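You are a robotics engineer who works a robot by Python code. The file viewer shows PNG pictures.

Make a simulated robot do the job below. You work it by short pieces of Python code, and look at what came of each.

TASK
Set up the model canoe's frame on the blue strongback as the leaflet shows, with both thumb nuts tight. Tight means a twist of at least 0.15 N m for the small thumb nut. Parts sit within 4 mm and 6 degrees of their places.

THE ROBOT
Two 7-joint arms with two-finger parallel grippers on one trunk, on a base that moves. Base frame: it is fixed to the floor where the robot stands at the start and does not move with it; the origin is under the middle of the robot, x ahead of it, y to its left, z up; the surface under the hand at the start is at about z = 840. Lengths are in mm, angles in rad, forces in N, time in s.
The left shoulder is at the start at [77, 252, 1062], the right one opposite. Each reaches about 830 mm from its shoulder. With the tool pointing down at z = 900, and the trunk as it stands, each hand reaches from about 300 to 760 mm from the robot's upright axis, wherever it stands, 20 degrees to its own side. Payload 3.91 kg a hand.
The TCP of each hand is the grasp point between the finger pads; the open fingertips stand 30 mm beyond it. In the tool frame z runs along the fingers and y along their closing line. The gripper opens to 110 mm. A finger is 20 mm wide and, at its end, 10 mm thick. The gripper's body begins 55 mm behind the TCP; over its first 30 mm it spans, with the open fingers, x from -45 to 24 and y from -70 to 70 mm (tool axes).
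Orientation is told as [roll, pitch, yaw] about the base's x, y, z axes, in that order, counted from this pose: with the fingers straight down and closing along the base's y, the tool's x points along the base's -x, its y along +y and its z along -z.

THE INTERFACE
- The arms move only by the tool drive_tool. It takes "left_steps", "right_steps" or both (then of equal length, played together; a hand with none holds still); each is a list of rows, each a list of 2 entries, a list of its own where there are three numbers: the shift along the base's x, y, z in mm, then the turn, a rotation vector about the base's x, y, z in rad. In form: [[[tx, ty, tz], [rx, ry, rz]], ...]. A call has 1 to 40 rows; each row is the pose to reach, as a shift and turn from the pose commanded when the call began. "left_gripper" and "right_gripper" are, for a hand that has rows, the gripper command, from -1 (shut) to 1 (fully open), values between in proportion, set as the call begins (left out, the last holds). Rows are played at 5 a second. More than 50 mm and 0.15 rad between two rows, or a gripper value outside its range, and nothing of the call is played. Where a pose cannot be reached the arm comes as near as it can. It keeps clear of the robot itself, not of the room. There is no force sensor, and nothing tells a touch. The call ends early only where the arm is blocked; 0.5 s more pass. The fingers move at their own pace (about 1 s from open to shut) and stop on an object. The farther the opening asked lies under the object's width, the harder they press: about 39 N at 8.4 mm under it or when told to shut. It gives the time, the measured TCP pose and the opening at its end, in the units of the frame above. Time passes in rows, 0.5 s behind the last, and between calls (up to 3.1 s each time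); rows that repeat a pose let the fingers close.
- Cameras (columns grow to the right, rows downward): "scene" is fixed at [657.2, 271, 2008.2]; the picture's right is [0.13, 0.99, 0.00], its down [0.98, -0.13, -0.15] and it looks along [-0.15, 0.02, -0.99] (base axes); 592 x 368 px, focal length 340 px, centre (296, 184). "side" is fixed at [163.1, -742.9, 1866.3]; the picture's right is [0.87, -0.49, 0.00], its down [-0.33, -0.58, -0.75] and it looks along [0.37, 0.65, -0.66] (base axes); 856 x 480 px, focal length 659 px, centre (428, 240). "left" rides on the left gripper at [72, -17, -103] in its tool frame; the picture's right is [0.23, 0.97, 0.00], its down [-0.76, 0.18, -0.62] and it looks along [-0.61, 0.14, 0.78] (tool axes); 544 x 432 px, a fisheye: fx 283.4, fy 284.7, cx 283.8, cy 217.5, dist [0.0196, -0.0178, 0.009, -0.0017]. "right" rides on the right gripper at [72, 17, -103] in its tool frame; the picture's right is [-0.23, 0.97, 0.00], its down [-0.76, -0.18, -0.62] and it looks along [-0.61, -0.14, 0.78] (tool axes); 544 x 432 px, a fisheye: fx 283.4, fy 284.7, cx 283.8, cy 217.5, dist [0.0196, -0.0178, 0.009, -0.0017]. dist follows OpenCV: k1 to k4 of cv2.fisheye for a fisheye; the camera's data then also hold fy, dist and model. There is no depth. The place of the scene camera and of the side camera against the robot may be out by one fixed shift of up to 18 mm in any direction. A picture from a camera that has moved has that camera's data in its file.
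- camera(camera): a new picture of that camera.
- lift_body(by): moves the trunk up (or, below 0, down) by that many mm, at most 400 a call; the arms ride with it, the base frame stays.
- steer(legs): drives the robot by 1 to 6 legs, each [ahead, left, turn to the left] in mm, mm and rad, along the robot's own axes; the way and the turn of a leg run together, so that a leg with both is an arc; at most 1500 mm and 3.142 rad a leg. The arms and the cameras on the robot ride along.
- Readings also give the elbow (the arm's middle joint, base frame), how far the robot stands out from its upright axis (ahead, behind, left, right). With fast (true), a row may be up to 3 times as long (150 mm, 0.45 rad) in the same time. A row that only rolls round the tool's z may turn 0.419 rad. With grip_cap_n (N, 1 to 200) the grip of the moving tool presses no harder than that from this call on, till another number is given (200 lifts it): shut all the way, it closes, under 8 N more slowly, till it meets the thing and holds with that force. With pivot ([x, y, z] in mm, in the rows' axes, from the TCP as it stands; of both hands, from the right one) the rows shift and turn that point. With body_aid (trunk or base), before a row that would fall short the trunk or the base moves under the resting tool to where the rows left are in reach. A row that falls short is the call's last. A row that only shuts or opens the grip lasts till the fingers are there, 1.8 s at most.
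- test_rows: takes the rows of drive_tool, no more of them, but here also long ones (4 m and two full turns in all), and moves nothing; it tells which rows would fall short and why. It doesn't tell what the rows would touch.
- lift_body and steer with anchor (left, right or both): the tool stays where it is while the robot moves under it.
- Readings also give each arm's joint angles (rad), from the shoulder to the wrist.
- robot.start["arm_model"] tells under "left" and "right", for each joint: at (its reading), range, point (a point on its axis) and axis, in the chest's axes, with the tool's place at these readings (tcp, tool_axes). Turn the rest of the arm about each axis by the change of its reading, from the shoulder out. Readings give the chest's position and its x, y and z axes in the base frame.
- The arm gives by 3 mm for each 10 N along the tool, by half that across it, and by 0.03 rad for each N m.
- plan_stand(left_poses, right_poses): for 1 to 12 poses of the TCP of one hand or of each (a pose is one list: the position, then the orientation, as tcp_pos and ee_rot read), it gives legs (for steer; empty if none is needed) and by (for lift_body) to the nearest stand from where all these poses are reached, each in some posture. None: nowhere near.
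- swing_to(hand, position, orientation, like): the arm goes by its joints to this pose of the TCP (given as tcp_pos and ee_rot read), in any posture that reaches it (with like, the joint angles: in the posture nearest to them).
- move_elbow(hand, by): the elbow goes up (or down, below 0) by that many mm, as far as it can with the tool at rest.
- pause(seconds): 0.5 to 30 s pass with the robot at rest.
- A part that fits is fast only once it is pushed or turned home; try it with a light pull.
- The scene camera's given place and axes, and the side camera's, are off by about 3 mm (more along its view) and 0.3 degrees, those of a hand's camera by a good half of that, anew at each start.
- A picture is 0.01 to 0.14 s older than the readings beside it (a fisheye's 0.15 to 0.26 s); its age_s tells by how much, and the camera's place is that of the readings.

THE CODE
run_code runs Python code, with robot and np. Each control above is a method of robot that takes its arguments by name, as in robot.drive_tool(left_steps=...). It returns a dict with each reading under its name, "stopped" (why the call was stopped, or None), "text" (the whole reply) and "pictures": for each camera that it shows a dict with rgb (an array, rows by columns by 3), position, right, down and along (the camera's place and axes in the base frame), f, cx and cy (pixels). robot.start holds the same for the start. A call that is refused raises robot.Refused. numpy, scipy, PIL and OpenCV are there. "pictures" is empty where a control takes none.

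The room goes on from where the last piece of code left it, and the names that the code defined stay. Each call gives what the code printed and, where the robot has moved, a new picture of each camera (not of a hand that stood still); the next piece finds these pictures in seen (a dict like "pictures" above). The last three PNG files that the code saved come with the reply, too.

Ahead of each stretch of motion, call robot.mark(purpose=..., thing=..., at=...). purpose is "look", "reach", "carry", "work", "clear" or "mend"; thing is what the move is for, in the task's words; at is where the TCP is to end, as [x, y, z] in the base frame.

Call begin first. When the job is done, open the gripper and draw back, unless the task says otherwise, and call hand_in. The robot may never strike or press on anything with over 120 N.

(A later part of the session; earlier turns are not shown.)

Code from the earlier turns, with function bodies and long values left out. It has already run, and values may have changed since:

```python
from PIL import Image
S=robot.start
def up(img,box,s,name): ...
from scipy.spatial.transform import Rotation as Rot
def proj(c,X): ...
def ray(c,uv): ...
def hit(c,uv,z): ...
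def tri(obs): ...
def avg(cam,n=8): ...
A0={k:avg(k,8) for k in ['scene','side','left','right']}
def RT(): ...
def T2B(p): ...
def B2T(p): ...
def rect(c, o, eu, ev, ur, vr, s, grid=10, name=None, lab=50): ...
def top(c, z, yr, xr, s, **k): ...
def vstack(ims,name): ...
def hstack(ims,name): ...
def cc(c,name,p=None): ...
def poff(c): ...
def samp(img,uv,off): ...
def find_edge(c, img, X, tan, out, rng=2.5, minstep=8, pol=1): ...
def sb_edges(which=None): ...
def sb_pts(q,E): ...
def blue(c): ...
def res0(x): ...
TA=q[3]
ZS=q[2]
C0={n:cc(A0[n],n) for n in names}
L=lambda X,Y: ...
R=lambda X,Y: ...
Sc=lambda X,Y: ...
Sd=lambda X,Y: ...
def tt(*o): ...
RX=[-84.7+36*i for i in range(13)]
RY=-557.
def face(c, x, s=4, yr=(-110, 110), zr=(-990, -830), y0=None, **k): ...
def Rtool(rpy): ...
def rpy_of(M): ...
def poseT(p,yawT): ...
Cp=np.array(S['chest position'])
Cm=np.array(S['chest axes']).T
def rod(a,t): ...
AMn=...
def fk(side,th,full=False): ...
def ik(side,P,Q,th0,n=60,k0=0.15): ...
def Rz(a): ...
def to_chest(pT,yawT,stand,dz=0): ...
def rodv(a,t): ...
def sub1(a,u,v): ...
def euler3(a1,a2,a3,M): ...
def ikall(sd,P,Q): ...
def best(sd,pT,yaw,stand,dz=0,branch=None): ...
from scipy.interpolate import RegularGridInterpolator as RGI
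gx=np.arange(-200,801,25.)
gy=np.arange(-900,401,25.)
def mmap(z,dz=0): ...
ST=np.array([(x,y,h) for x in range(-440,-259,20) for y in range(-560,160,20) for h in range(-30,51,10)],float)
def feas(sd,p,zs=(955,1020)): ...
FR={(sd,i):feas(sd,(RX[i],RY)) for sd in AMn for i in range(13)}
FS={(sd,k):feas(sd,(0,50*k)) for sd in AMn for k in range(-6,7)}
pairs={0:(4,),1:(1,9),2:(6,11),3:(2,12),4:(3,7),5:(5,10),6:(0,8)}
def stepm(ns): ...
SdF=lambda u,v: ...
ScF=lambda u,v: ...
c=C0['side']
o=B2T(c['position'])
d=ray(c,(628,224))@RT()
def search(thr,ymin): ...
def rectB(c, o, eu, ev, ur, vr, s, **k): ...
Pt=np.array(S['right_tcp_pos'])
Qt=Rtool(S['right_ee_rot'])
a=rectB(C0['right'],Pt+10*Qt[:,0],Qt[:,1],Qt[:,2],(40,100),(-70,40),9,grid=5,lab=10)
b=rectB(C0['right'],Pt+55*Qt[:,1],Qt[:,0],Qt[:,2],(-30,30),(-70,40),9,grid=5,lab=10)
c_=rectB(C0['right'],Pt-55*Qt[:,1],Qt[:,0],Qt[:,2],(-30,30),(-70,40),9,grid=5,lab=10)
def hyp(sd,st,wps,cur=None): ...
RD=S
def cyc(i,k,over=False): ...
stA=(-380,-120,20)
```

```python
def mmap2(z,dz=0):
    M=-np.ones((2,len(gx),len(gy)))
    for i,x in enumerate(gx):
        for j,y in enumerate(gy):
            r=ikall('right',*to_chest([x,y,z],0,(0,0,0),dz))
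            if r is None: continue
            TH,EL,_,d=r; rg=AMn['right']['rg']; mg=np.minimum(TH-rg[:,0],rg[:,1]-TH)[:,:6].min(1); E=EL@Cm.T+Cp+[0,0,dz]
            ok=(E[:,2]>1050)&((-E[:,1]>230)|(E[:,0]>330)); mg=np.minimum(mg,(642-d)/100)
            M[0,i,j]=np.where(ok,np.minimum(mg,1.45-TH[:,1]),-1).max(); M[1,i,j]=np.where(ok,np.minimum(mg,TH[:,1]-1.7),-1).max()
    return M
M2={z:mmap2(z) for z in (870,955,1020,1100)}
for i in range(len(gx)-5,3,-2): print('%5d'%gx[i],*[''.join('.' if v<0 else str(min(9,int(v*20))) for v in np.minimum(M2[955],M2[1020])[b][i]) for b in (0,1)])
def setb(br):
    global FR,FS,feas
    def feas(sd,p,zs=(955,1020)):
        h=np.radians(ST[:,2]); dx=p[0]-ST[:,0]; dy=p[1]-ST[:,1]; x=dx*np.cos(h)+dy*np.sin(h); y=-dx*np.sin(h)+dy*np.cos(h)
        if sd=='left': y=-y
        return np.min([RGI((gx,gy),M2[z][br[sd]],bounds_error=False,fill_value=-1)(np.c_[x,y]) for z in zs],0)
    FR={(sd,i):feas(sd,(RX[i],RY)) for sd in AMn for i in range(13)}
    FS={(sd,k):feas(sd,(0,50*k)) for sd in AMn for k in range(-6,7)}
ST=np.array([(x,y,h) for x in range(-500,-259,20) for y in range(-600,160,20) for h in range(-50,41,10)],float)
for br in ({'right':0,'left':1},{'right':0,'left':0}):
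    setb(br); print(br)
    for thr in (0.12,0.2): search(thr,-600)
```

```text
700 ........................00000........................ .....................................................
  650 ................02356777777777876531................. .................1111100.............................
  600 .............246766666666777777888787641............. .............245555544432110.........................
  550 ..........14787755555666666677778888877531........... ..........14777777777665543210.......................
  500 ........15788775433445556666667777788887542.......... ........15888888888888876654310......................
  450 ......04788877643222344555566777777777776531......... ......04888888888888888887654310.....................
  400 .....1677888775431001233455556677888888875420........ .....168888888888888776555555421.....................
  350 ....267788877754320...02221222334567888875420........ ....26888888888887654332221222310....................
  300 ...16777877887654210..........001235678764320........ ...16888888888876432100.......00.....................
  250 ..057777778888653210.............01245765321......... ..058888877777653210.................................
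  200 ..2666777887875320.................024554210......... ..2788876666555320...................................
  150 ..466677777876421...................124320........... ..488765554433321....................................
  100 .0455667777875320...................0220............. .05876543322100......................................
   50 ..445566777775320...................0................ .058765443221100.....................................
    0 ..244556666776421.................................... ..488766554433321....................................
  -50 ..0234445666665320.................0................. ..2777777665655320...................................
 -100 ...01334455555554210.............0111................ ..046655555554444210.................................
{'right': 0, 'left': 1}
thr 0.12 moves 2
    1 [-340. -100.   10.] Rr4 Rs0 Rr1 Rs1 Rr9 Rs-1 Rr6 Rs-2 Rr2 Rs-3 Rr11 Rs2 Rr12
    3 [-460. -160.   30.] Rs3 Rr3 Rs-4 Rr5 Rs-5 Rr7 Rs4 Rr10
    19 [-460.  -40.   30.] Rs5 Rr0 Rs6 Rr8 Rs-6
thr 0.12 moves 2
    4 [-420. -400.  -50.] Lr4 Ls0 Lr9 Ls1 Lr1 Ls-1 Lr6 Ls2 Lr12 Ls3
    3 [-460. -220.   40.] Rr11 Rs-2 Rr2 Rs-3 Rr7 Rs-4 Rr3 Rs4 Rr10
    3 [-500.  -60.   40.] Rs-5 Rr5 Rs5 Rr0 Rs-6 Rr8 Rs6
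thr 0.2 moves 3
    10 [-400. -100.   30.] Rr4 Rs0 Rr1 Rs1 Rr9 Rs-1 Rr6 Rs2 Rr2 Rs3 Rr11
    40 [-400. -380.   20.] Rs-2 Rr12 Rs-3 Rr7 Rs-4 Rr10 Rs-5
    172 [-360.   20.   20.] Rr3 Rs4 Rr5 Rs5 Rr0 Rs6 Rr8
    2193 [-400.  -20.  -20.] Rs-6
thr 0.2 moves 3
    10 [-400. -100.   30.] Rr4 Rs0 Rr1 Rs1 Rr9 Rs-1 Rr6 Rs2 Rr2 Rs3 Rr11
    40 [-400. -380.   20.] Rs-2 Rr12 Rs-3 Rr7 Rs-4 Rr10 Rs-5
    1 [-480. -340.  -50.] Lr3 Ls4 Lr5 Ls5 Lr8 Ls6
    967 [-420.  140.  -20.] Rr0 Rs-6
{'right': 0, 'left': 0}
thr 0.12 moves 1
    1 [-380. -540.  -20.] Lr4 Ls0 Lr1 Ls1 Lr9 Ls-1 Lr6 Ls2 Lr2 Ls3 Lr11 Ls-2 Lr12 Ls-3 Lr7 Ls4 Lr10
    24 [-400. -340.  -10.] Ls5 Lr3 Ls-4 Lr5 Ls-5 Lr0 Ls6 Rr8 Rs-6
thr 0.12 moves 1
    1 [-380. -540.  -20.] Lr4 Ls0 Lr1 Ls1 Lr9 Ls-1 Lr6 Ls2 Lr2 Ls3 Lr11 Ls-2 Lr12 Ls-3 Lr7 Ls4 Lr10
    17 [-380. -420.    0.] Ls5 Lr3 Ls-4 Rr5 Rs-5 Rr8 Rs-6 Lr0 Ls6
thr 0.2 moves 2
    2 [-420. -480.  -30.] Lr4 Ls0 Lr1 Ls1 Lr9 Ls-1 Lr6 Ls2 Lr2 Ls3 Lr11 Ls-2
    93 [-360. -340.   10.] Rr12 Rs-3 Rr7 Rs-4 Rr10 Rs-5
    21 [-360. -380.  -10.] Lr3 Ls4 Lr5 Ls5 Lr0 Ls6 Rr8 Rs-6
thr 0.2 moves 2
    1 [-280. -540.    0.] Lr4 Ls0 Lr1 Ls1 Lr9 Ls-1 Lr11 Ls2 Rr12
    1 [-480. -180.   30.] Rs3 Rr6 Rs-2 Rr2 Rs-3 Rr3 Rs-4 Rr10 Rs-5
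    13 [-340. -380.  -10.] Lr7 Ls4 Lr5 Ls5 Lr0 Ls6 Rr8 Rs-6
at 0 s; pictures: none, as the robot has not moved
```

```python
SH=np.array([77.7,-251.7,1062.])
def mmap2(z,dz=0):
    M=-np.ones((2,len(gx),len(gy)))
    for i,x in enumerate(gx):
        for j,y in enumerate(gy):
            r=ikall('right',*to_chest([x,y,z],0,(0,0,0),dz))
            if r is None: continue
            TH,EL,_,d=r; rg=AMn['right']['rg']; mg=np.minimum(TH-rg[:,0],rg[:,1]-TH)[:,:6].min(1); E=EL@Cm.T+Cp+[0,0,dz]
            w=np.array([x,y])-SH[:2]; w/=np.linalg.norm(w); side=(E[:,0]-SH[0])*w[1]-(E[:,1]-SH[1])*w[0]
            ok=(E[:,2]>1050)&((-E[:,1]>230)|(E[:,0]>330))&(side>0); mg=np.minimum(mg,(642-d)/100)
            M[0,i,j]=np.where(ok,np.minimum(mg,1.45-TH[:,1]),-1).max(); M[1,i,j]=np.where(ok,np.minimum(mg,TH[:,1]-1.7),-1).max()
    return M
M2={z:mmap2(z) for z in (870,955,1020,1100)}
for i in range(len(gx)-5,3,-2): print('%5d'%gx[i],*[''.join('.' if v<0 else str(min(9,int(v*20))) for v in np.minimum(M2[955],M2[1020])[b][i]) for b in (0,1)])
ST=np.array([(x,y,h) for x in range(-560,-259,20) for y in range(-600,160,20) for h in range(-70,71,10)],float)
for br in ({'right':0,'left':1},{'right':0,'left':0},{'right':1,'left':1}):
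    setb(br); print(br)
    for thr in (0.12,0.2): search(thr,-600)
```

```text
700 ........................00000........................ .....................................................
  650 ................02356777777777876531................. .................1111100.............................
  600 .............246666666666777777888787641............. .............245555544432110.........................
  550 ..........14555545555666666677778888877531........... ..........14777777777665543210.......................
  500 ........14433433333445556666667777788887542.......... ........15888888888888876654310......................
  450 ......03211100011112344555566777777777776531......... ......04888888888888888887654310.....................
  400 .....110...........01233455556677888888875420........ .....168888888888888776555555421.....................
  350 ....1.................02221222334567888875420........ ....26888888888887654332221222310....................
  300 ...0......00...000............001235678764320........ ...16888888888876432100.......00.....................
  250 ..0.....00.000011000.............01245765321......... ..058888877777653210.................................
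  200 ......000000001110.................024554210......... ..2788876666555320...................................
  150 ......00000101110...................124320........... ..488765554433321....................................
  100 ...00000100101010...................0220............. .05876543322100......................................
   50 ...00000011001110...................0................ .0576433210..........................................
    0 ..000000000001111.................................... ..4653210............................................
  -50 ..0000000111011110................................... ..254210.............................................
 -100 ...00000011011111.................................... ..04421..............................................
{'right': 0, 'left': 1}
thr 0.12 moves 3
    29 [-520. -480.  -40.] Lr4 Ls0 Lr1 Ls-1 Lr9 Ls1 Lr6 Ls-2 Lr2 Ls-3
    4 [-280. -600.  -20.] Lr11 Ls2 Lr12 Ls3 Lr7 Ls4 Lr10
    3 [-540. -380.  -50.] Ls5 Lr3 Ls-4 Lr5 Ls-5 Lr0 Ls-6 Lr8
    2243 [-420. -220.   10.] Ls6
thr 0.12 moves 3
    29 [-520. -480.  -40.] Lr4 Ls0 Lr1 Ls-1 Lr9 Ls1 Lr6 Ls-2 Lr2 Ls-3
    4 [-280. -600.  -20.] Lr11 Ls2 Lr12 Ls3 Lr7 Ls4 Lr10
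    2 [-540. -320.  -50.] Ls5 Lr3 Ls-4 Lr5 Ls-5 Lr0 Ls6
    1369 [-380. -460.    0.] Rr8 Rs-6
thr 0.2 moves 4
    2 [-540. -520.  -40.] Lr4 Ls0 Lr1 Ls-1 Lr9 Ls1 Lr6 Ls2 Lr2
    13 [-360. -280.   10.] Ls3 Rr11 Rs-2 Rr12 Rs-3 Rr7 Rs-4 Rr10 Rs-5
    1 [-500. -420.  -40.] Lr3 Ls4 Lr5 Ls5
    1 [-380. -420.  -40.] Lr8 Ls6 Rr0
    2859 [-420.  -80.  -30.] Rs-6
thr 0.2 moves 4
    2 [-540. -520.  -40.] Lr4 Ls0 Lr1 Ls-1 Lr9 Ls1 Lr6 Ls2 Lr2
    13 [-360. -280.   10.] Ls3 Rr11 Rs-2 Rr12 Rs-3 Rr7 Rs-4 Rr10 Rs-5
    1 [-500. -420.  -40.] Lr3 Ls4 Lr5 Ls5
    15 [-560. -380.  -60.] Lr0 Ls-6 Lr8
    1845 [-420. -300.  -10.] Ls6
{'right': 0, 'left': 0}
thr 0.12 moves 3
    1 [-280. -600.   20.] Lr4 Ls0 Lr1 Ls-1 Lr9 Ls1 Lr6 Ls2 Lr2 Ls3 Rr11
    95 [-340. -320.   10.] Rs-2 Rr12 Rs-3 Rr7 Rs-4 Rr10 Rs-5
    12 [-300. -520.   20.] Lr3 Ls4 Lr5 Ls5 Rr8 Rs-6 Lr0
    1999 [-380. -400.   10.] Ls6
thr 0.12 moves 3
    1 [-280. -600.   20.] Lr4 Ls0 Lr1 Ls-1 Lr9 Ls1 Lr6 Ls2 Lr2 Ls3 Rr11
    95 [-340. -320.   10.] Rs-2 Rr12 Rs-3 Rr7 Rs-4 Rr10 Rs-5
    9 [-360. -500.   10.] Lr3 Ls4 Lr5 Ls5 Lr0 Ls-6 Rr8
    1347 [-400.  -40.   30.] Rs6
thr 0.2 moves 5
    28 [-360. -600.   20.] Lr4 Ls0 Lr1 Ls-1 Rr9
    1 [-300.  -40.   10.] Rs1 Rr11 Rs2 Rr12 Rs3
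    4 [-300. -560.   20.] Lr6 Ls-2 Lr2 Ls-3 Lr3 Ls4 Lr5
    75 [-420. -220.   10.] Ls5 Rr7 Rs-4 Rr10 Rs-5 Rr8 Rs-6
    1808 [-440.  -80.  -50.] Lr0
    1731 [-400.  120.   30.] Ls6
thr 0.2 moves 5
    28 [-360. -600.   20.] Lr4 Ls0 Lr1 Ls-1 Rr9
    1 [-300.  -40.   10.] Rs1 Rr11 Rs2 Rr12 Rs3
    4 [-300. -560.   20.] Lr6 Ls-2 Lr2 Ls-3 Lr3 Ls4 Lr5
    75 [-420. -220.   10.] Ls5 Rr7 Rs-4 Rr10 Rs-5 Rr8 Rs-6
    2418 [-420. -220.  -10.] Rr0
    1223 [-400. -120.   70.] Rs6
{'right': 1, 'left': 1}
thr 0.12 moves 3
    29 [-520. -480.  -40.] Lr4 Ls0 Lr1 Ls-1 Lr9 Ls1 Lr6 Ls-2 Lr2 Ls-3
    4 [-280. -600.  -20.] Lr11 Ls2 Lr12 Ls3 Lr7 Ls4 Lr10
    3 [-540. -380.  -50.] Ls5 Lr3 Ls-4 Lr5 Ls-5 Lr0 Ls-6 Lr8
    2243 [-420. -220.   10.] Ls6
thr 0.12 moves 3
    29 [-520. -480.  -40.] Lr4 Ls0 Lr1 Ls-1 Lr9 Ls1 Lr6 Ls-2 Lr2 Ls-3
    4 [-280. -600.  -20.] Lr11 Ls2 Lr12 Ls3 Lr7 Ls4 Lr10
    2 [-540. -320.  -50.] Ls5 Lr3 Ls-4 Lr5 Ls-5 Lr0 Ls6
    789 [-480. -500.   70.] Rr8 Rs-6
thr 0.2 moves 4
    5 [-540. -560.  -40.] Lr4 Ls0 Lr1 Ls-1 Lr9 Ls1 Lr6 Ls-2 Lr2 Ls-3
    1 [-380. -600.  -30.] Lr11 Ls2 Lr12 Ls3 Lr7
    18 [-340. -560.  -30.] Ls4 Lr10
    9 [-440.  -40.   10.] Ls5 Rr3 Rs-4 Rr5 Rs-5 Rr0 Rs-6 Rr8
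    251 [-480.  -20.   70.] Rs6
thr 0.2 moves 4
    5 [-540. -560.  -40.] Lr4 Ls0 Lr1 Ls-1 Lr9 Ls1 Lr6 Ls-2 Lr2 Ls-3
    1 [-380. -600.  -30.] Lr11 Ls2 Lr12 Ls3 Lr7
    1 [-500. -420.  -40.] Ls4 Lr5 Ls5 Lr3
    8 [-520. -540.  -40.] Ls-4 Lr10 Ls-5 Lr8
    158 [-460.   40.    0.] Ls6 Rr0 Rs-6
at 0 s; pictures: none, as the robot has not moved
```

```python
ST=np.array([(x,y,h) for x in range(-660,-259,10) for y in range(-620,0,10) for h in range(-70,41,5)],float)
setb({'right':0,'left':1})
def bs(sd,ri,sk):
    v=np.min([FR[sd,i] for i in ri]+[FS[sd,k] for k in sk],0); i=np.argsort(-v)[:5]; print(sd,ri,sk,[(round(float(v[j]),2),tuple(int(a) for a in ST[j])) for j in i])
bs('left',[4,1,9,6,2],[-1,0,3]); bs('left',[4,1,9,6],[-1,0,2]); bs('left',[4,1,9,6,2,3,5,0],[-1,0,6]); bs('left',[2,3,5,0],[3,6]); bs('left',[3,5,0],[4,6])
bs('right',[11,12,7,10,8],[-2,-6]); bs('right',[9,11,12,7,10,8],[-1,-6])
def cycL(i,k,z=1100):
    return [([RX[i],RY,1010],-90),([RX[i],RY,948],-90),([RX[i],RY,990],-90),([RX[i],RY+150,1050],-80),([60,-200,z],-40),([0,50*k,z],0),([0,50*k,962],0),([0,50*k,1030],0),([60,-250,1040],-50)]
for st in [(-520,-430,-45),(-520,-470,-40)]:
    print(st,hyp('left',st,cycL(4,0,1040)+cycL(1,-1,1040)))
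    print(st,hyp('left',st,cycL(9,1)))
    print(st,hyp('left',st,cycL(2,3)))
```

```text
left [4, 1, 9, 6, 2] [-1, 0, 3] [(0.2, (-530, -510, -40)), (0.19, (-490, -530, -35)), (0.19, (-530, -500, -40)), (0.19, (-500, -530, -35)), (0.18, (-490, -520, -35))]
left [4, 1, 9, 6] [-1, 0, 2] [(0.23, (-550, -540, -40)), (0.22, (-540, -550, -40)), (0.22, (-540, -540, -40)), (0.22, (-540, -530, -40)), (0.21, (-540, -520, -40))]
left [4, 1, 9, 6, 2, 3, 5, 0] [-1, 0, 6] [(0.06, (-460, -400, -40)), (0.05, (-470, -410, -40)), (0.04, (-490, -370, -45)), (0.04, (-470, -400, -40)), (0.04, (-500, -370, -45))]
left [2, 3, 5, 0] [3, 6] [(0.14, (-580, -310, -50)), (0.14, (-540, -350, -45)), (0.12, (-530, -350, -45)), (0.12, (-610, -270, -55)), (0.12, (-570, -310, -50))]
left [3, 5, 0] [4, 6] [(0.14, (-580, -310, -50)), (0.14, (-570, -310, -50)), (0.14, (-540, -350, -45)), (0.14, (-520, -360, -45)), (0.13, (-600, -280, -55))]
right [11, 12, 7, 10, 8] [-2, -6] [(0.26, (-360, -290, 10)), (0.26, (-390, -330, 15)), (0.25, (-370, -300, 10)), (0.25, (-360, -300, 10)), (0.25, (-350, -290, 10))]
right [9, 11, 12, 7, 10, 8] [-1, -6] [(0.23, (-370, -260, 10)), (0.22, (-360, -260, 10)), (0.22, (-370, -250, 10)), (0.21, (-390, -290, 15)), (0.21, (-390, -300, 15))]
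(-520, -430, -45) every row is in reach
(-520, -430, -45) every row is in reach
(-520, -430, -45) every row is in reach
(-520, -470, -40) every row is in reach
(-520, -470, -40) every row is in reach
(-520, -470, -40) every row is in reach
at 0 s; pictures: scene, side
```

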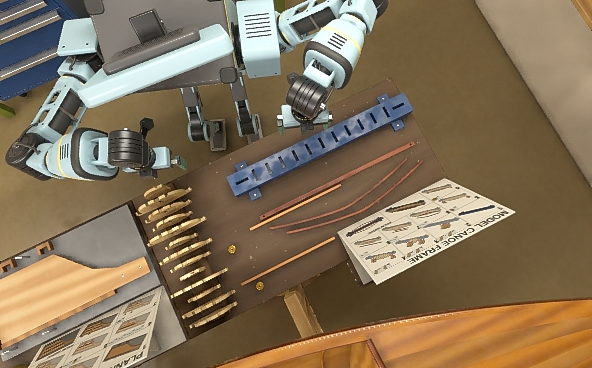

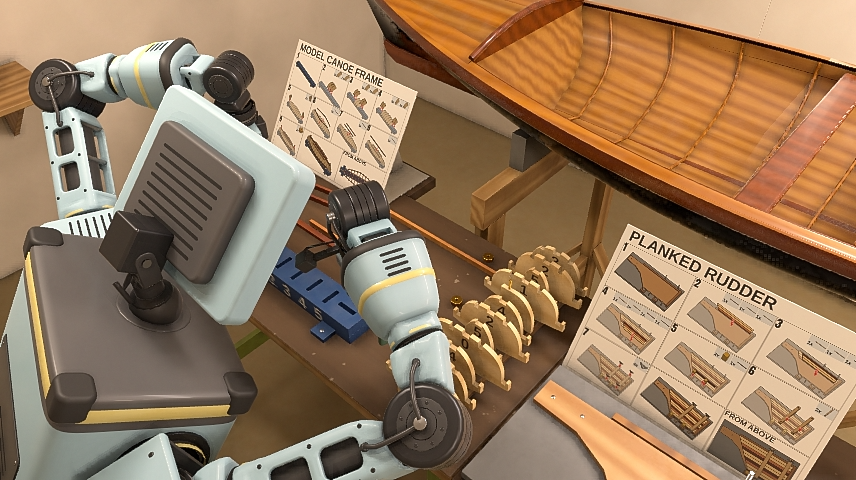

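```python
from scipy.spatial.transform import Slerp
LOG=[]; CMD={}
def upd(r,sync=('left','right')):
    global RD
    RD=r; LOG.append({k:v for k,v in r.items() if k!='pictures'})
    for sd in sync: CMD[sd]=(np.array(r[sd+'_tcp_pos'],float),Rtool(r[sd+'_ee_rot']))
    if r['stopped']: print('STOPPED',r['stopped'])
    return r
def poseof(sd,r=None):
    r=r or RD; Q=RT().T@Rtool(r[sd+'_ee_rot']); return B2T(r[sd+'_tcp_pos']),np.degrees(rpy_of(Q))
def show(sd):
    p,a=poseof(sd); print('t%.1f'%RD['t'],sd,'T',p,'rpy',a,'open',RD[sd+'_opening'],'q',np.array(RD[sd+'_joint angles']))
def standT():
    x,y,h=RD['robot x, y, heading']; p=B2T([x,y,0]); return np.array([p[0],p[1],np.degrees(h-TA)])
def steer_to(st,**k):
    x,y,h=RD['robot x, y, heading']; D=Rz(-h)@(T2B([st[0],st[1],0])-[x,y,0]); th=np.radians(st[2])+TA-h
    v=Rz(-th/2)@D/np.sinc(th/2/np.pi)
    r=upd(robot.steer(legs=[[float(v[0]),float(v[1]),float(th)]],**k)); print('stand',standT()); return r
def QT(a):
    a=[0,0,a] if np.isscalar(a) else a
    return RT()@Rtool(np.radians(a))
def rows_for(sd,wps,v=40,w=0.12,blend=40,hold=0,vend=None):
    # wps: (pos in T, yaw deg or rpy deg or base matrix); rounded corners, eased start and end
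    P0,Q0=CMD[sd]; Ps=[P0]+[T2B(p) for p,_ in wps]; Qs=[Q0]+[a if np.ndim(a)==2 else QT(a) for _,a in wps]
    rv=[np.zeros(3)]
    for Q in Qs[1:]:
        r=Rot.from_matrix(Q@Q0.T).as_rotvec(); n=np.linalg.norm(r)
        if n>1:
            r2=r*(n-2*np.pi)/n
            if np.linalg.norm(r2-rv[-1])<np.linalg.norm(r-rv[-1]): r=r2
        rv.append(r)
    K=v/w; Z=np.c_[np.array(Ps)-P0,np.array(rv)*K]; pts=[Z[0]]
    for i in range(1,len(Z)-1):
        a=Z[i-1]-Z[i]; b=Z[i+1]-Z[i]; la=np.linalg.norm(a); lb=np.linalg.norm(b); bl=blend[i-1] if np.ndim(blend) else blend
        A=Z[i]+a*min(0.5,bl/max(la,1e-6)); B=Z[i]+b*min(0.5,bl/max(lb,1e-6))
        pts+=[(1-t)**2*A+2*t*(1-t)*Z[i]+t*t*B for t in np.linspace(0,1,12)]
    pts=np.array(pts+[Z[-1]]); d=np.diff(pts,axis=0); s=np.r_[0,np.cumsum(np.maximum(np.linalg.norm(d[:,:3],axis=1),np.linalg.norm(d[:,3:],axis=1))+1e-9)]
    Ltot=s[-1]; n=1
    while True:
        i=np.arange(n); wt=np.minimum(1,np.minimum((i+0.7)/2.2,(n-1-i+0.6)/2.6))
        if wt.sum()*v>=Ltot: break
        n+=1
    ss=np.cumsum(wt)/wt.sum()*Ltot; Zs=np.stack([np.interp(ss,s,pts[:,j]) for j in range(6)],1)
    rows=[[list(map(float,z[:3])),list(map(float,z[3:]/K))] for z in Zs]; rows+=[rows[-1]]*hold
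    return rows,(Ps[-1],Qs[-1])
def mv(sd,wps,g=None,free=True,cap=None,test=False,quiet=False,**k):
    rows,end=rows_for(sd,wps,**k)
    if test: return len(rows),robot.test_rows(**{sd+'_steps':rows})['text']
    a={sd+'_steps':rows}
    if g is not None: a[sd+'_gripper']=float(np.clip(g/55-1,-1,1))
    if cap is not None: a['grip_cap_n']=cap
    r=robot.drive_tool(**a); upd(r,sync=(sd,) if free else ())
    if not free: CMD[sd]=end
    e=(np.array(r[sd+'_tcp_pos'])-end[0])@RT(); er=np.degrees(Rot.from_matrix(Rtool(r[sd+'_ee_rot'])@end[1].T).as_rotvec()@RT())
    if not quiet: show(sd); print('    rows',len(rows),'off aim',e,er)
    return e
def mark(p,t,at): robot.mark(purpose=p,thing=t,at=[float(x) for x in T2B(at)])
PIC=[]
def shot(n,k=3):
    c=avg(n,k); c['name']=n; c['rd']=LOG[-1]; PIC.append(c); return c
upd(S)
print(A0['left']['position'],A0['right']['position'])
mark('reach','mould 0',[RX[4],RY,948])
steer_to((-512,-500,-38)); show('left'); show('right'); print(RD['text'])
```

```text
[ 297.6  319.5 1227.8] [ 354.4  -51.4 1197. ]
stand [-512.5  -509.3   -38.64]
t3.0 left T [ -15.23 -472.1  1124.6 ] rpy [ -0.11  -0.06 -38.35] open 110.2 q [ 0.48  2.2   0.56  2.    2.33 -1.65  0.68]
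t3.0 right T [-221.77 -824.62 1093.8 ] rpy [  0.     0.   -38.35] open 109.9 q [ 2.42  0.38 -1.23  1.77 -1.2   1.94 -1.64]
t: 3.0
left_tcp_pos: [501.5, -47.2, 1124.6]
left_ee_rot: [-0.002, -0.001, -0.341]
left_opening: 110.2
left_joint angles: [0.483, 2.204, 0.562, 2.002, 2.332, -1.651, 0.675]
left_elbow: [323.4, 199.4, 1270.4]
right_tcp_pos: [419.7, -447.5, 1093.8]
right_ee_rot: [0.0, 0.0, -0.341]
right_opening: 109.9
right_joint angles: [2.424, 0.379, -1.232, 1.768, -1.196, 1.936, -1.635]
right_elbow: [284.2, -696.4, 1165.6]
trunk travel left (down, up): [-325.0, 189.0]
robot x, y, heading: [42.8, -242.8, -0.346]
stands out: [478.0, 311.0, 592.0, 417.0]
chest position: [97.6, -261.4, 1073.5]
chest axes: [[0.7969, -0.2831, -0.5337], [0.335, 0.9422, 0.0003], [0.5028, -0.179, 0.8457]]
at 3 s; pictures: scene, right, left, side
```

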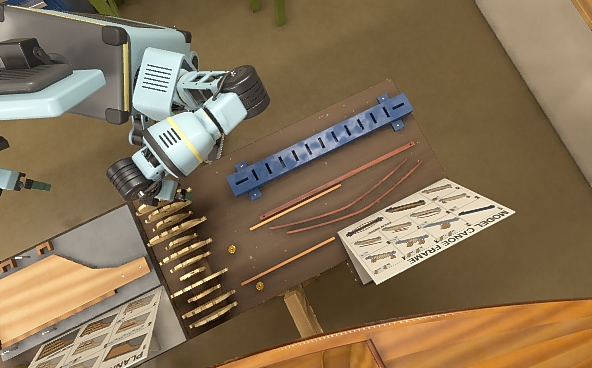

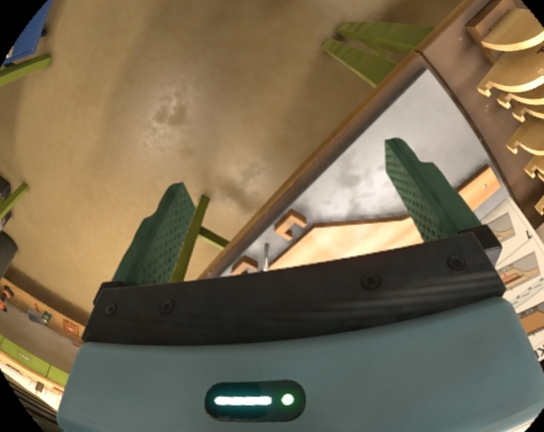

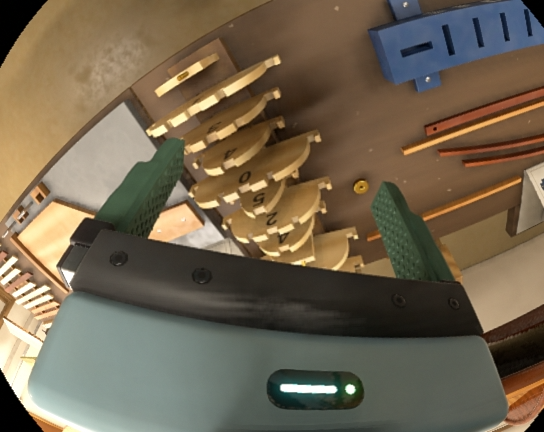

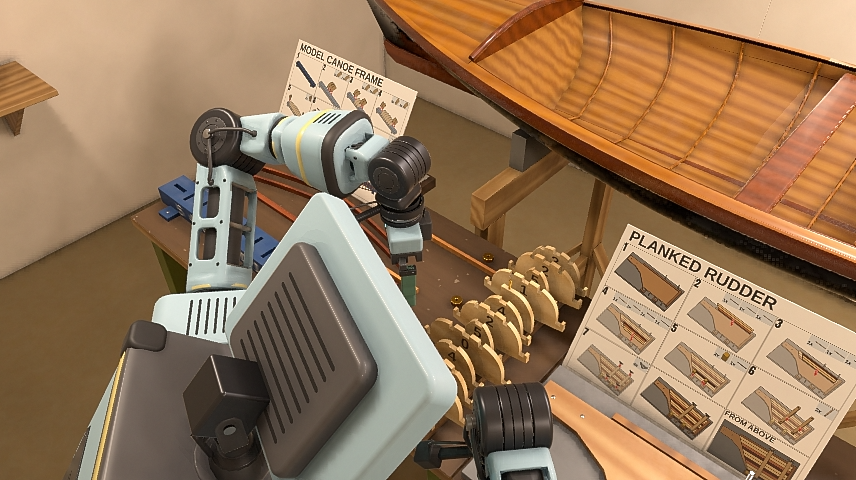

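```python
def fkB(sd,r=None):
    r=r or RD; P,Q=fk(sd,r[sd+'_joint angles']); M=np.array(r['chest axes']).T; return M@P+r['chest position'],M@Q
MOUNT={}
for sd,sg in(('left',-1),('right',1)):
    c=A0[sd]; Q=Rtool(S[sd+'_ee_rot']); print(sd,Q.T@(c['position']-S[sd+'_tcp_pos']),'\n',np.round(Q.T@np.stack([c['right'],c['down'],c['along']],1),4).tolist())
c1=shot('left',4); c1r=shot('right',2)
for sd,c in(('left',c1),('right',c1r)):
    Q=Rtool(RD[sd+'_ee_rot']); print(sd,Q.T@(c['position']-RD[sd+'_tcp_pos']),'fk',Q.T@(fkB(sd)[0]-RD[sd+'_tcp_pos']),Q.T@(c['position']-fkB(sd)[0]),'\n',np.round(Q.T@np.stack([c['right'],c['down'],c['along']],1),4).tolist())
k1=cc(c1,'left')
a=top(k1,ZS,(-350,-50),(-45,45),5)
b=hstack([top(k1,900,(-670,-445),(-110,150),3.3),top(k1,957,(-670,-445),(-110,150),3.3)],'b.png')
vstack([a,b],'a.png')
import os; os.remove('b.png')
```

```text
left [  71.4   -17.4  -102.81] 
 [[0.2277, -0.76, -0.6087], [0.9737, 0.1779, 0.1423], [0.0003, -0.6251, 0.7805]]
right [  72.4   17.  -104.8] 
 [[-0.2282, -0.7616, -0.6066], [0.9736, -0.1787, -0.1419], [-0.0003, -0.623, 0.7822]]
left [  71.68  -17.09 -103.74] fk [-1.41 -0.06 -0.91] [  73.1   -17.03 -102.83] 
 [[0.2273, -0.7617, -0.6068], [0.9739, 0.1761, 0.1437], [-0.0026, -0.6235, 0.7818]]
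right [  73.     18.24 -102.4 ] fk [-0.82 -0.7  -0.31] [  73.82   18.93 -102.09] 
 [[-0.2282, -0.7613, -0.607], [0.9736, -0.1786, -0.1421], [-0.0003, -0.6234, 0.7819]]
at 3 s; pictures: a.png
```

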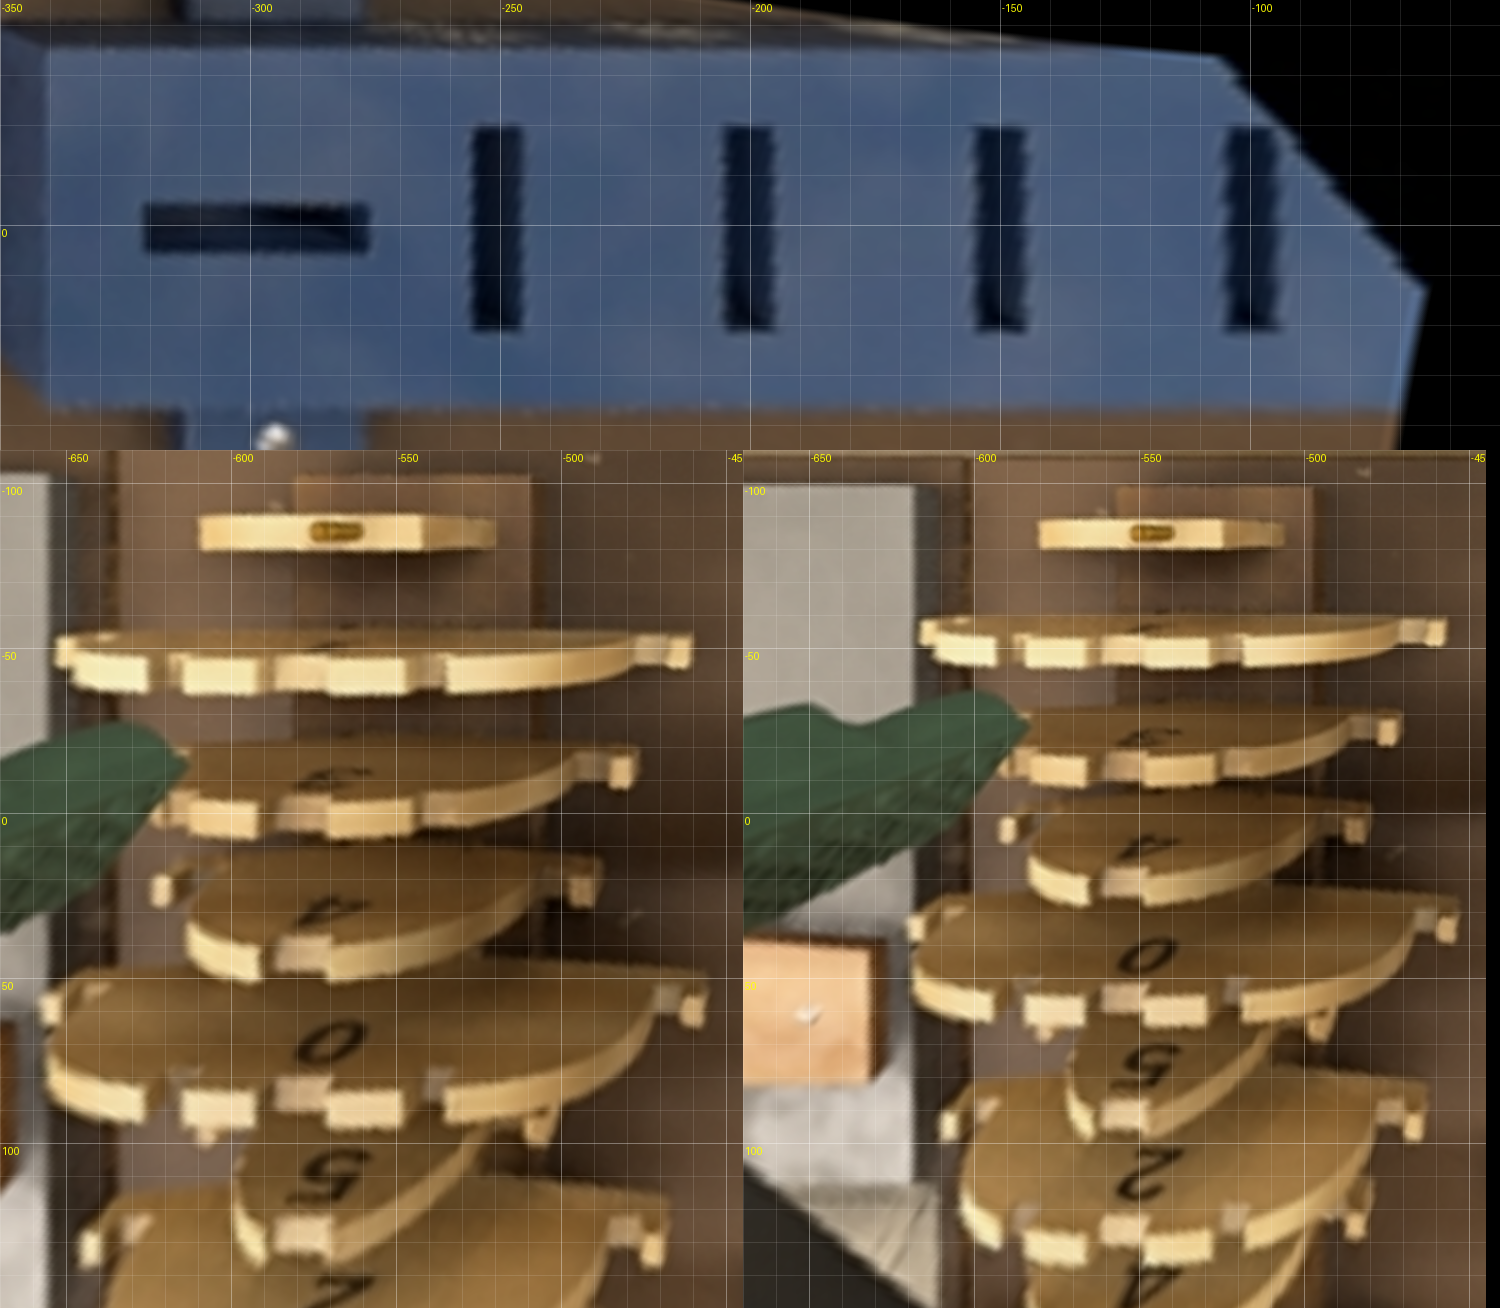

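```python
RY=-557.4; RX=[-84.6+36.06*i for i in range(13)]
mark('reach','mould 0',[RX[4],RY,948])
mv('left',[([RX[4],RY,1040],-90),([RX[4],RY,998],-90)],g=23,blend=25)
c2=shot('left',4)
up(c2['rgb'],(0,0,544,330),3,'a.png')
```

```text
t5.6 left T [  60.51 -557.39  997.4 ] rpy [  0.06   0.23 -89.81] open 23.7 q [-0.06  2.29  0.69  1.87  2.1  -1.36 -0.21]
    rows 11 off aim [ 0.87  0.01 -0.6 ] [ 0.23 -0.06  0.19]
at 6 s; pictures: scene, left, side, a.png
```

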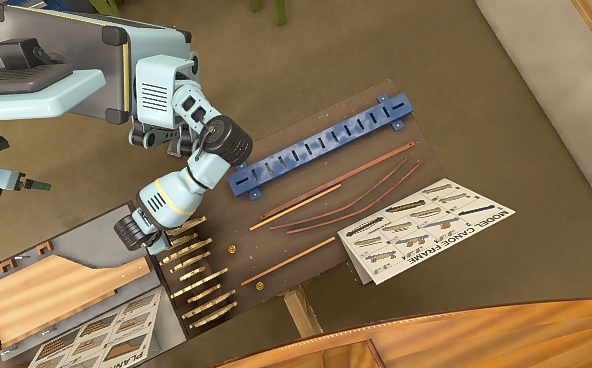

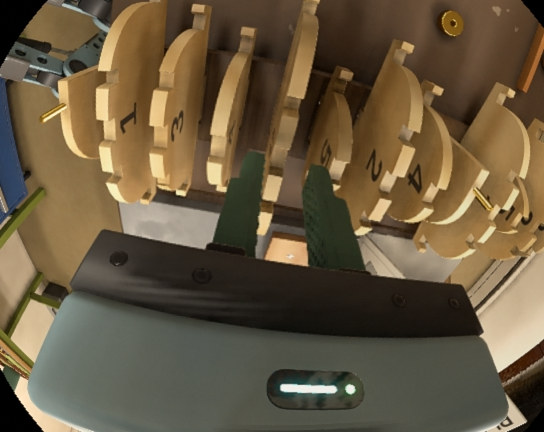

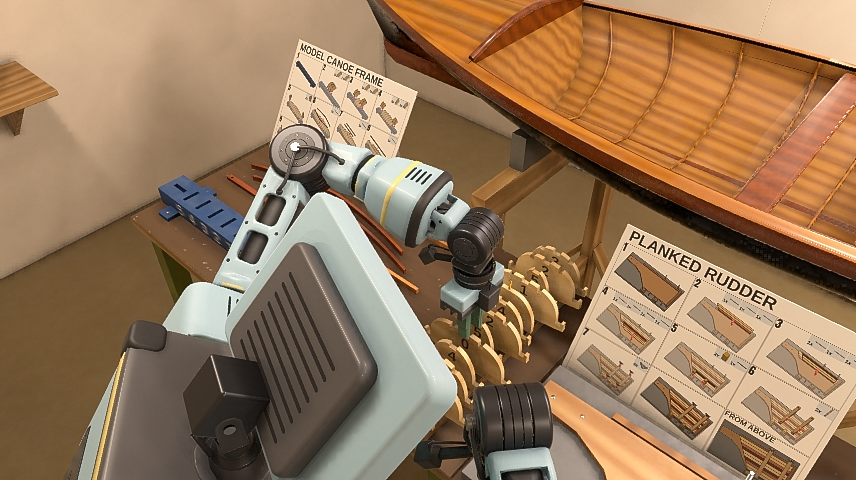

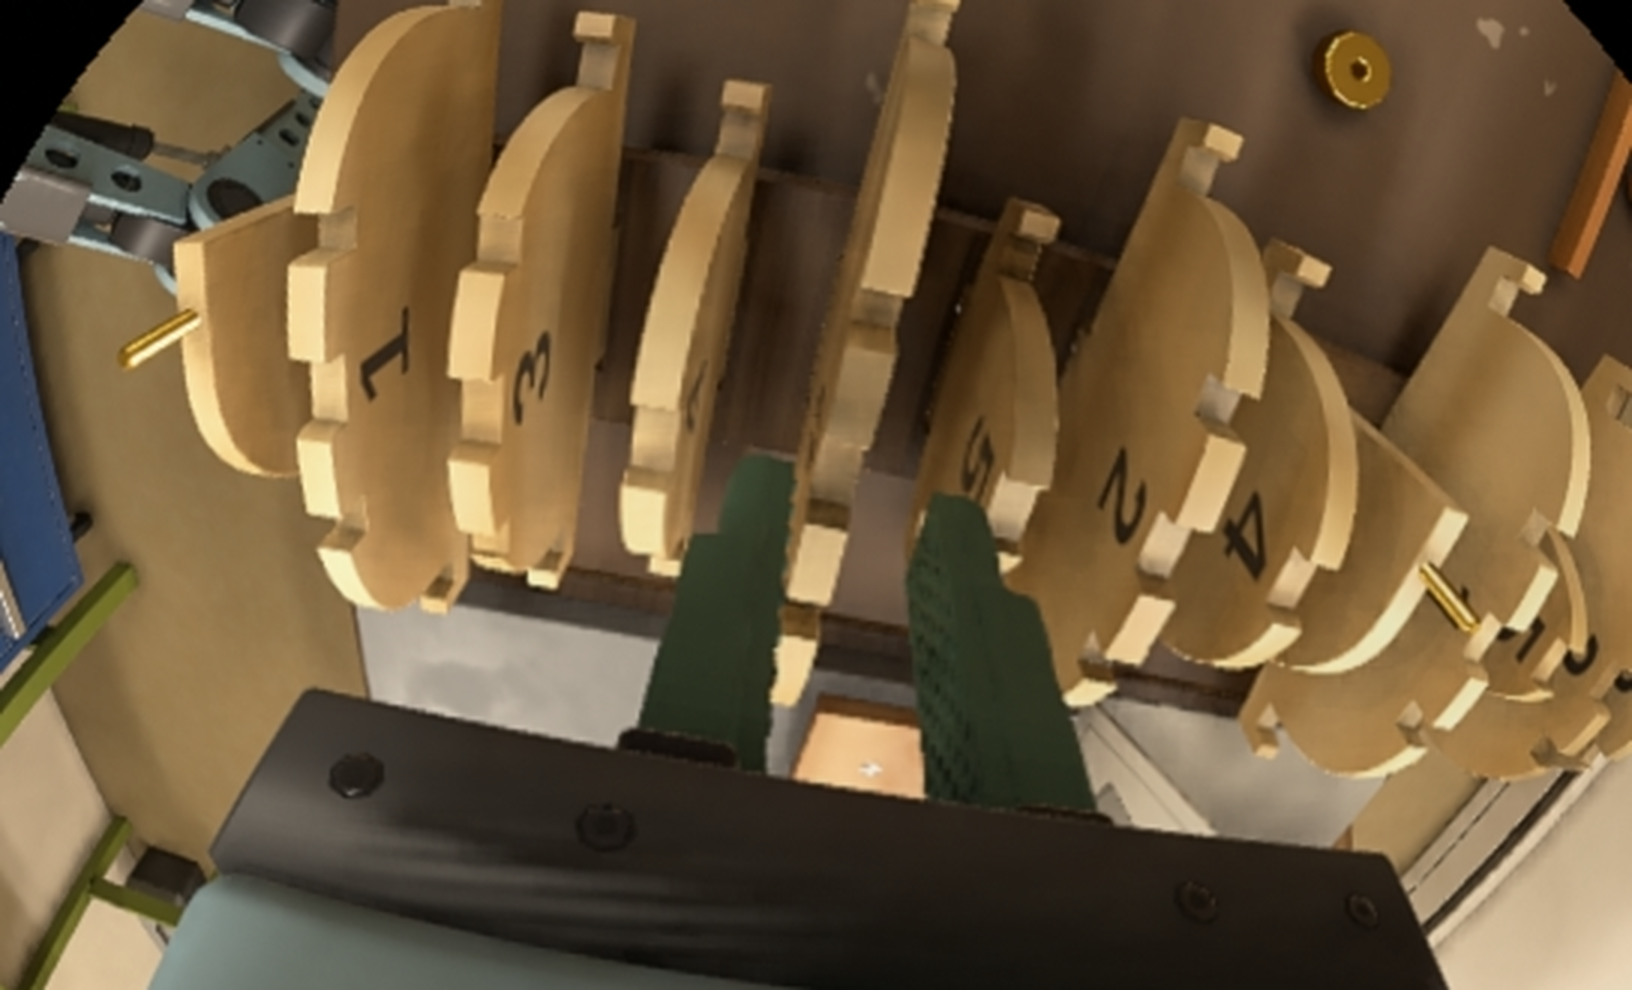

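```python
k2=cc(c2,'left')
def faces(c,lst,s=3.6,name='a.png',**k):
    ims=[face(c,x,s,**k) for x in lst]; W=sum(i.size[0] for i in ims[:2]); h=ims[0].size[1]; I=Image.new('RGB',(W,h*((len(ims)+1)//2)))
    for j,i in enumerate(ims): I.paste(i,((j%2)*ims[0].size[0],(j//2)*h))
    I.save(name)
faces(k2,[RX[1]+4.5,RX[6]-4.5,RX[2]+4.5,RX[0]+4.5],zr=(-980,-840))
# nominal camera in the tool frame
def camtool(sd,p=None):
    sg=-1 if sd=='left' else 1
    c=dict(A0[sd]); c['position']=np.array([72.,17*sg,-103.]); c['right']=np.array([-0.2280*sg,0.9737,0]); c['down']=np.array([-0.7612,-0.1783*sg,-0.6235]); c['along']=np.array([-0.6071,-0.1422*sg,0.7818])
    return cc(c,sd,p)
def toolview(c,o,eu,ev,ur,vr,s,**k):
    ct=camtool(c['name']); ct['rgb']=c['rgb']; return rectB(ct,o,eu,ev,ur,vr,s,**k)
a=toolview(c2,[10,0,0],[0,1,0],[0,0,1],(-35,35),(-50,35),10,grid=5,lab=10)
b=toolview(c1,[10,0,0],[0,1,0],[0,0,1],(-75,-40),(-50,35),10,grid=5,lab=10)
d=toolview(c1,[10,0,0],[0,1,0],[0,0,1],(40,75),(-50,35),10,grid=5,lab=10)
hstack([b,a,d],'b.png')
```

```text
at 6 s; pictures: a.png, b.png
```

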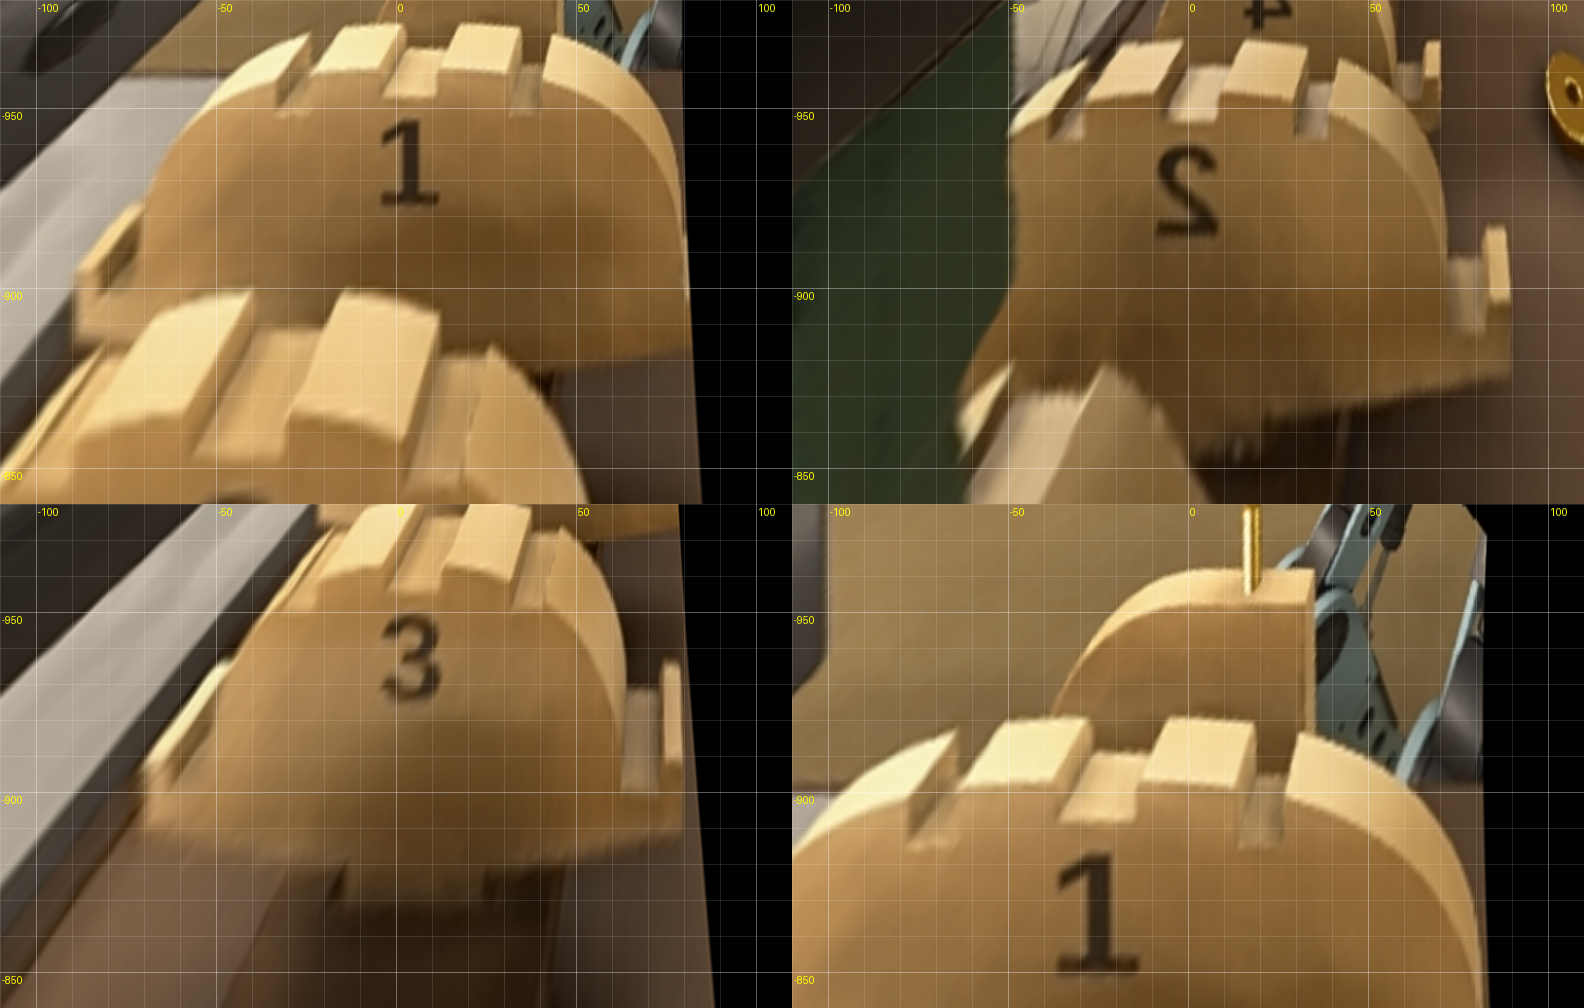

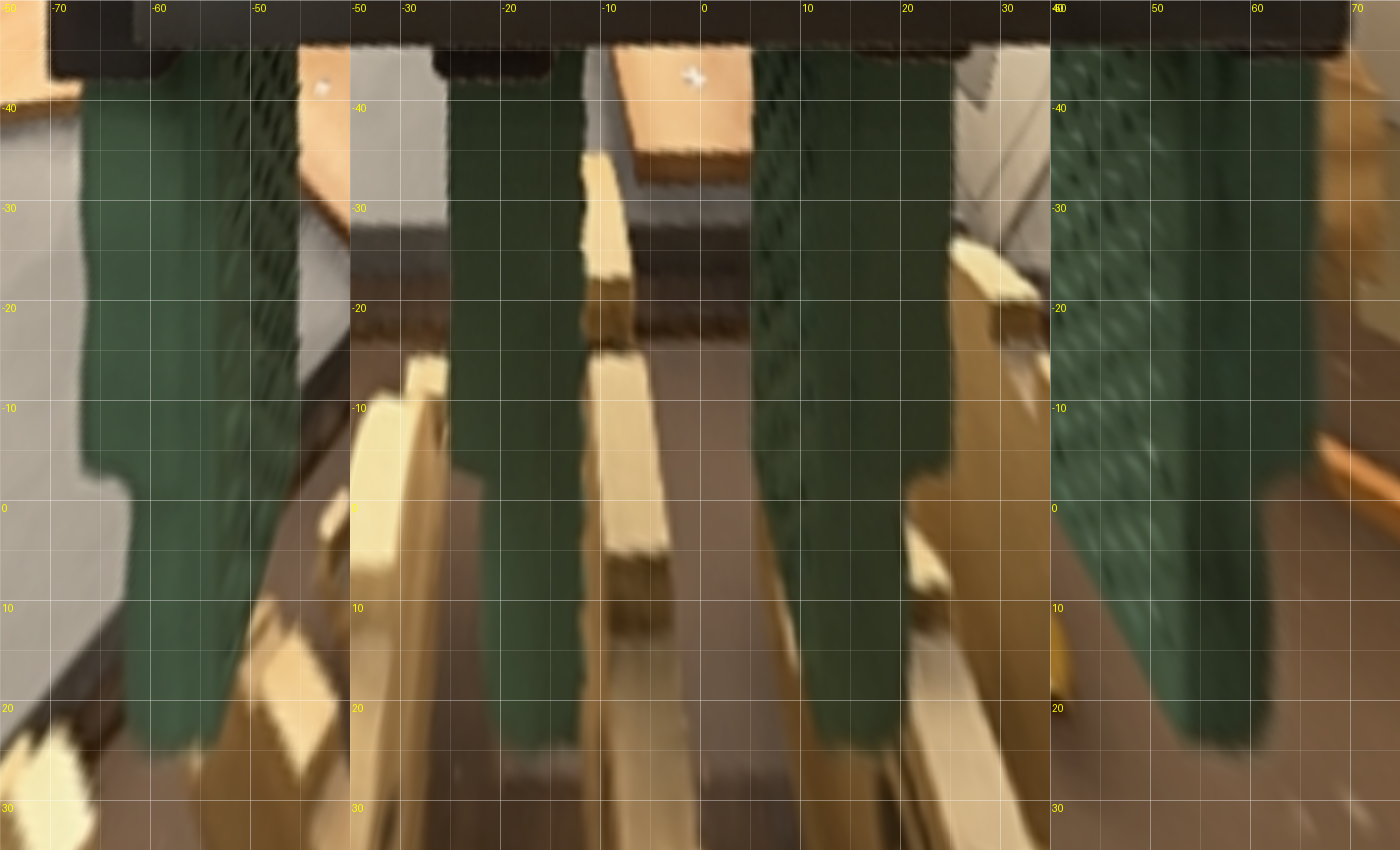

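```python
a=toolview(c2,[0,0,40],[0,1,0],[-1,0,0],(-85,85),(-50,50),8,grid=5,lab=10)
a.save('a.png')
b=toolview(c2,[0,0,97.4],[0,1,0],[-1,0,0],(-85,85),(-110,-40),8,grid=5,lab=10)
vstack([b,a],'a.png')
print(B2T(c2['position']),B2T(fkB('left')[0]))
```

```text
[  43.22 -484.1  1099.7 ] [  61.14 -557.87  997.18]
at 6 s; pictures: a.png
```

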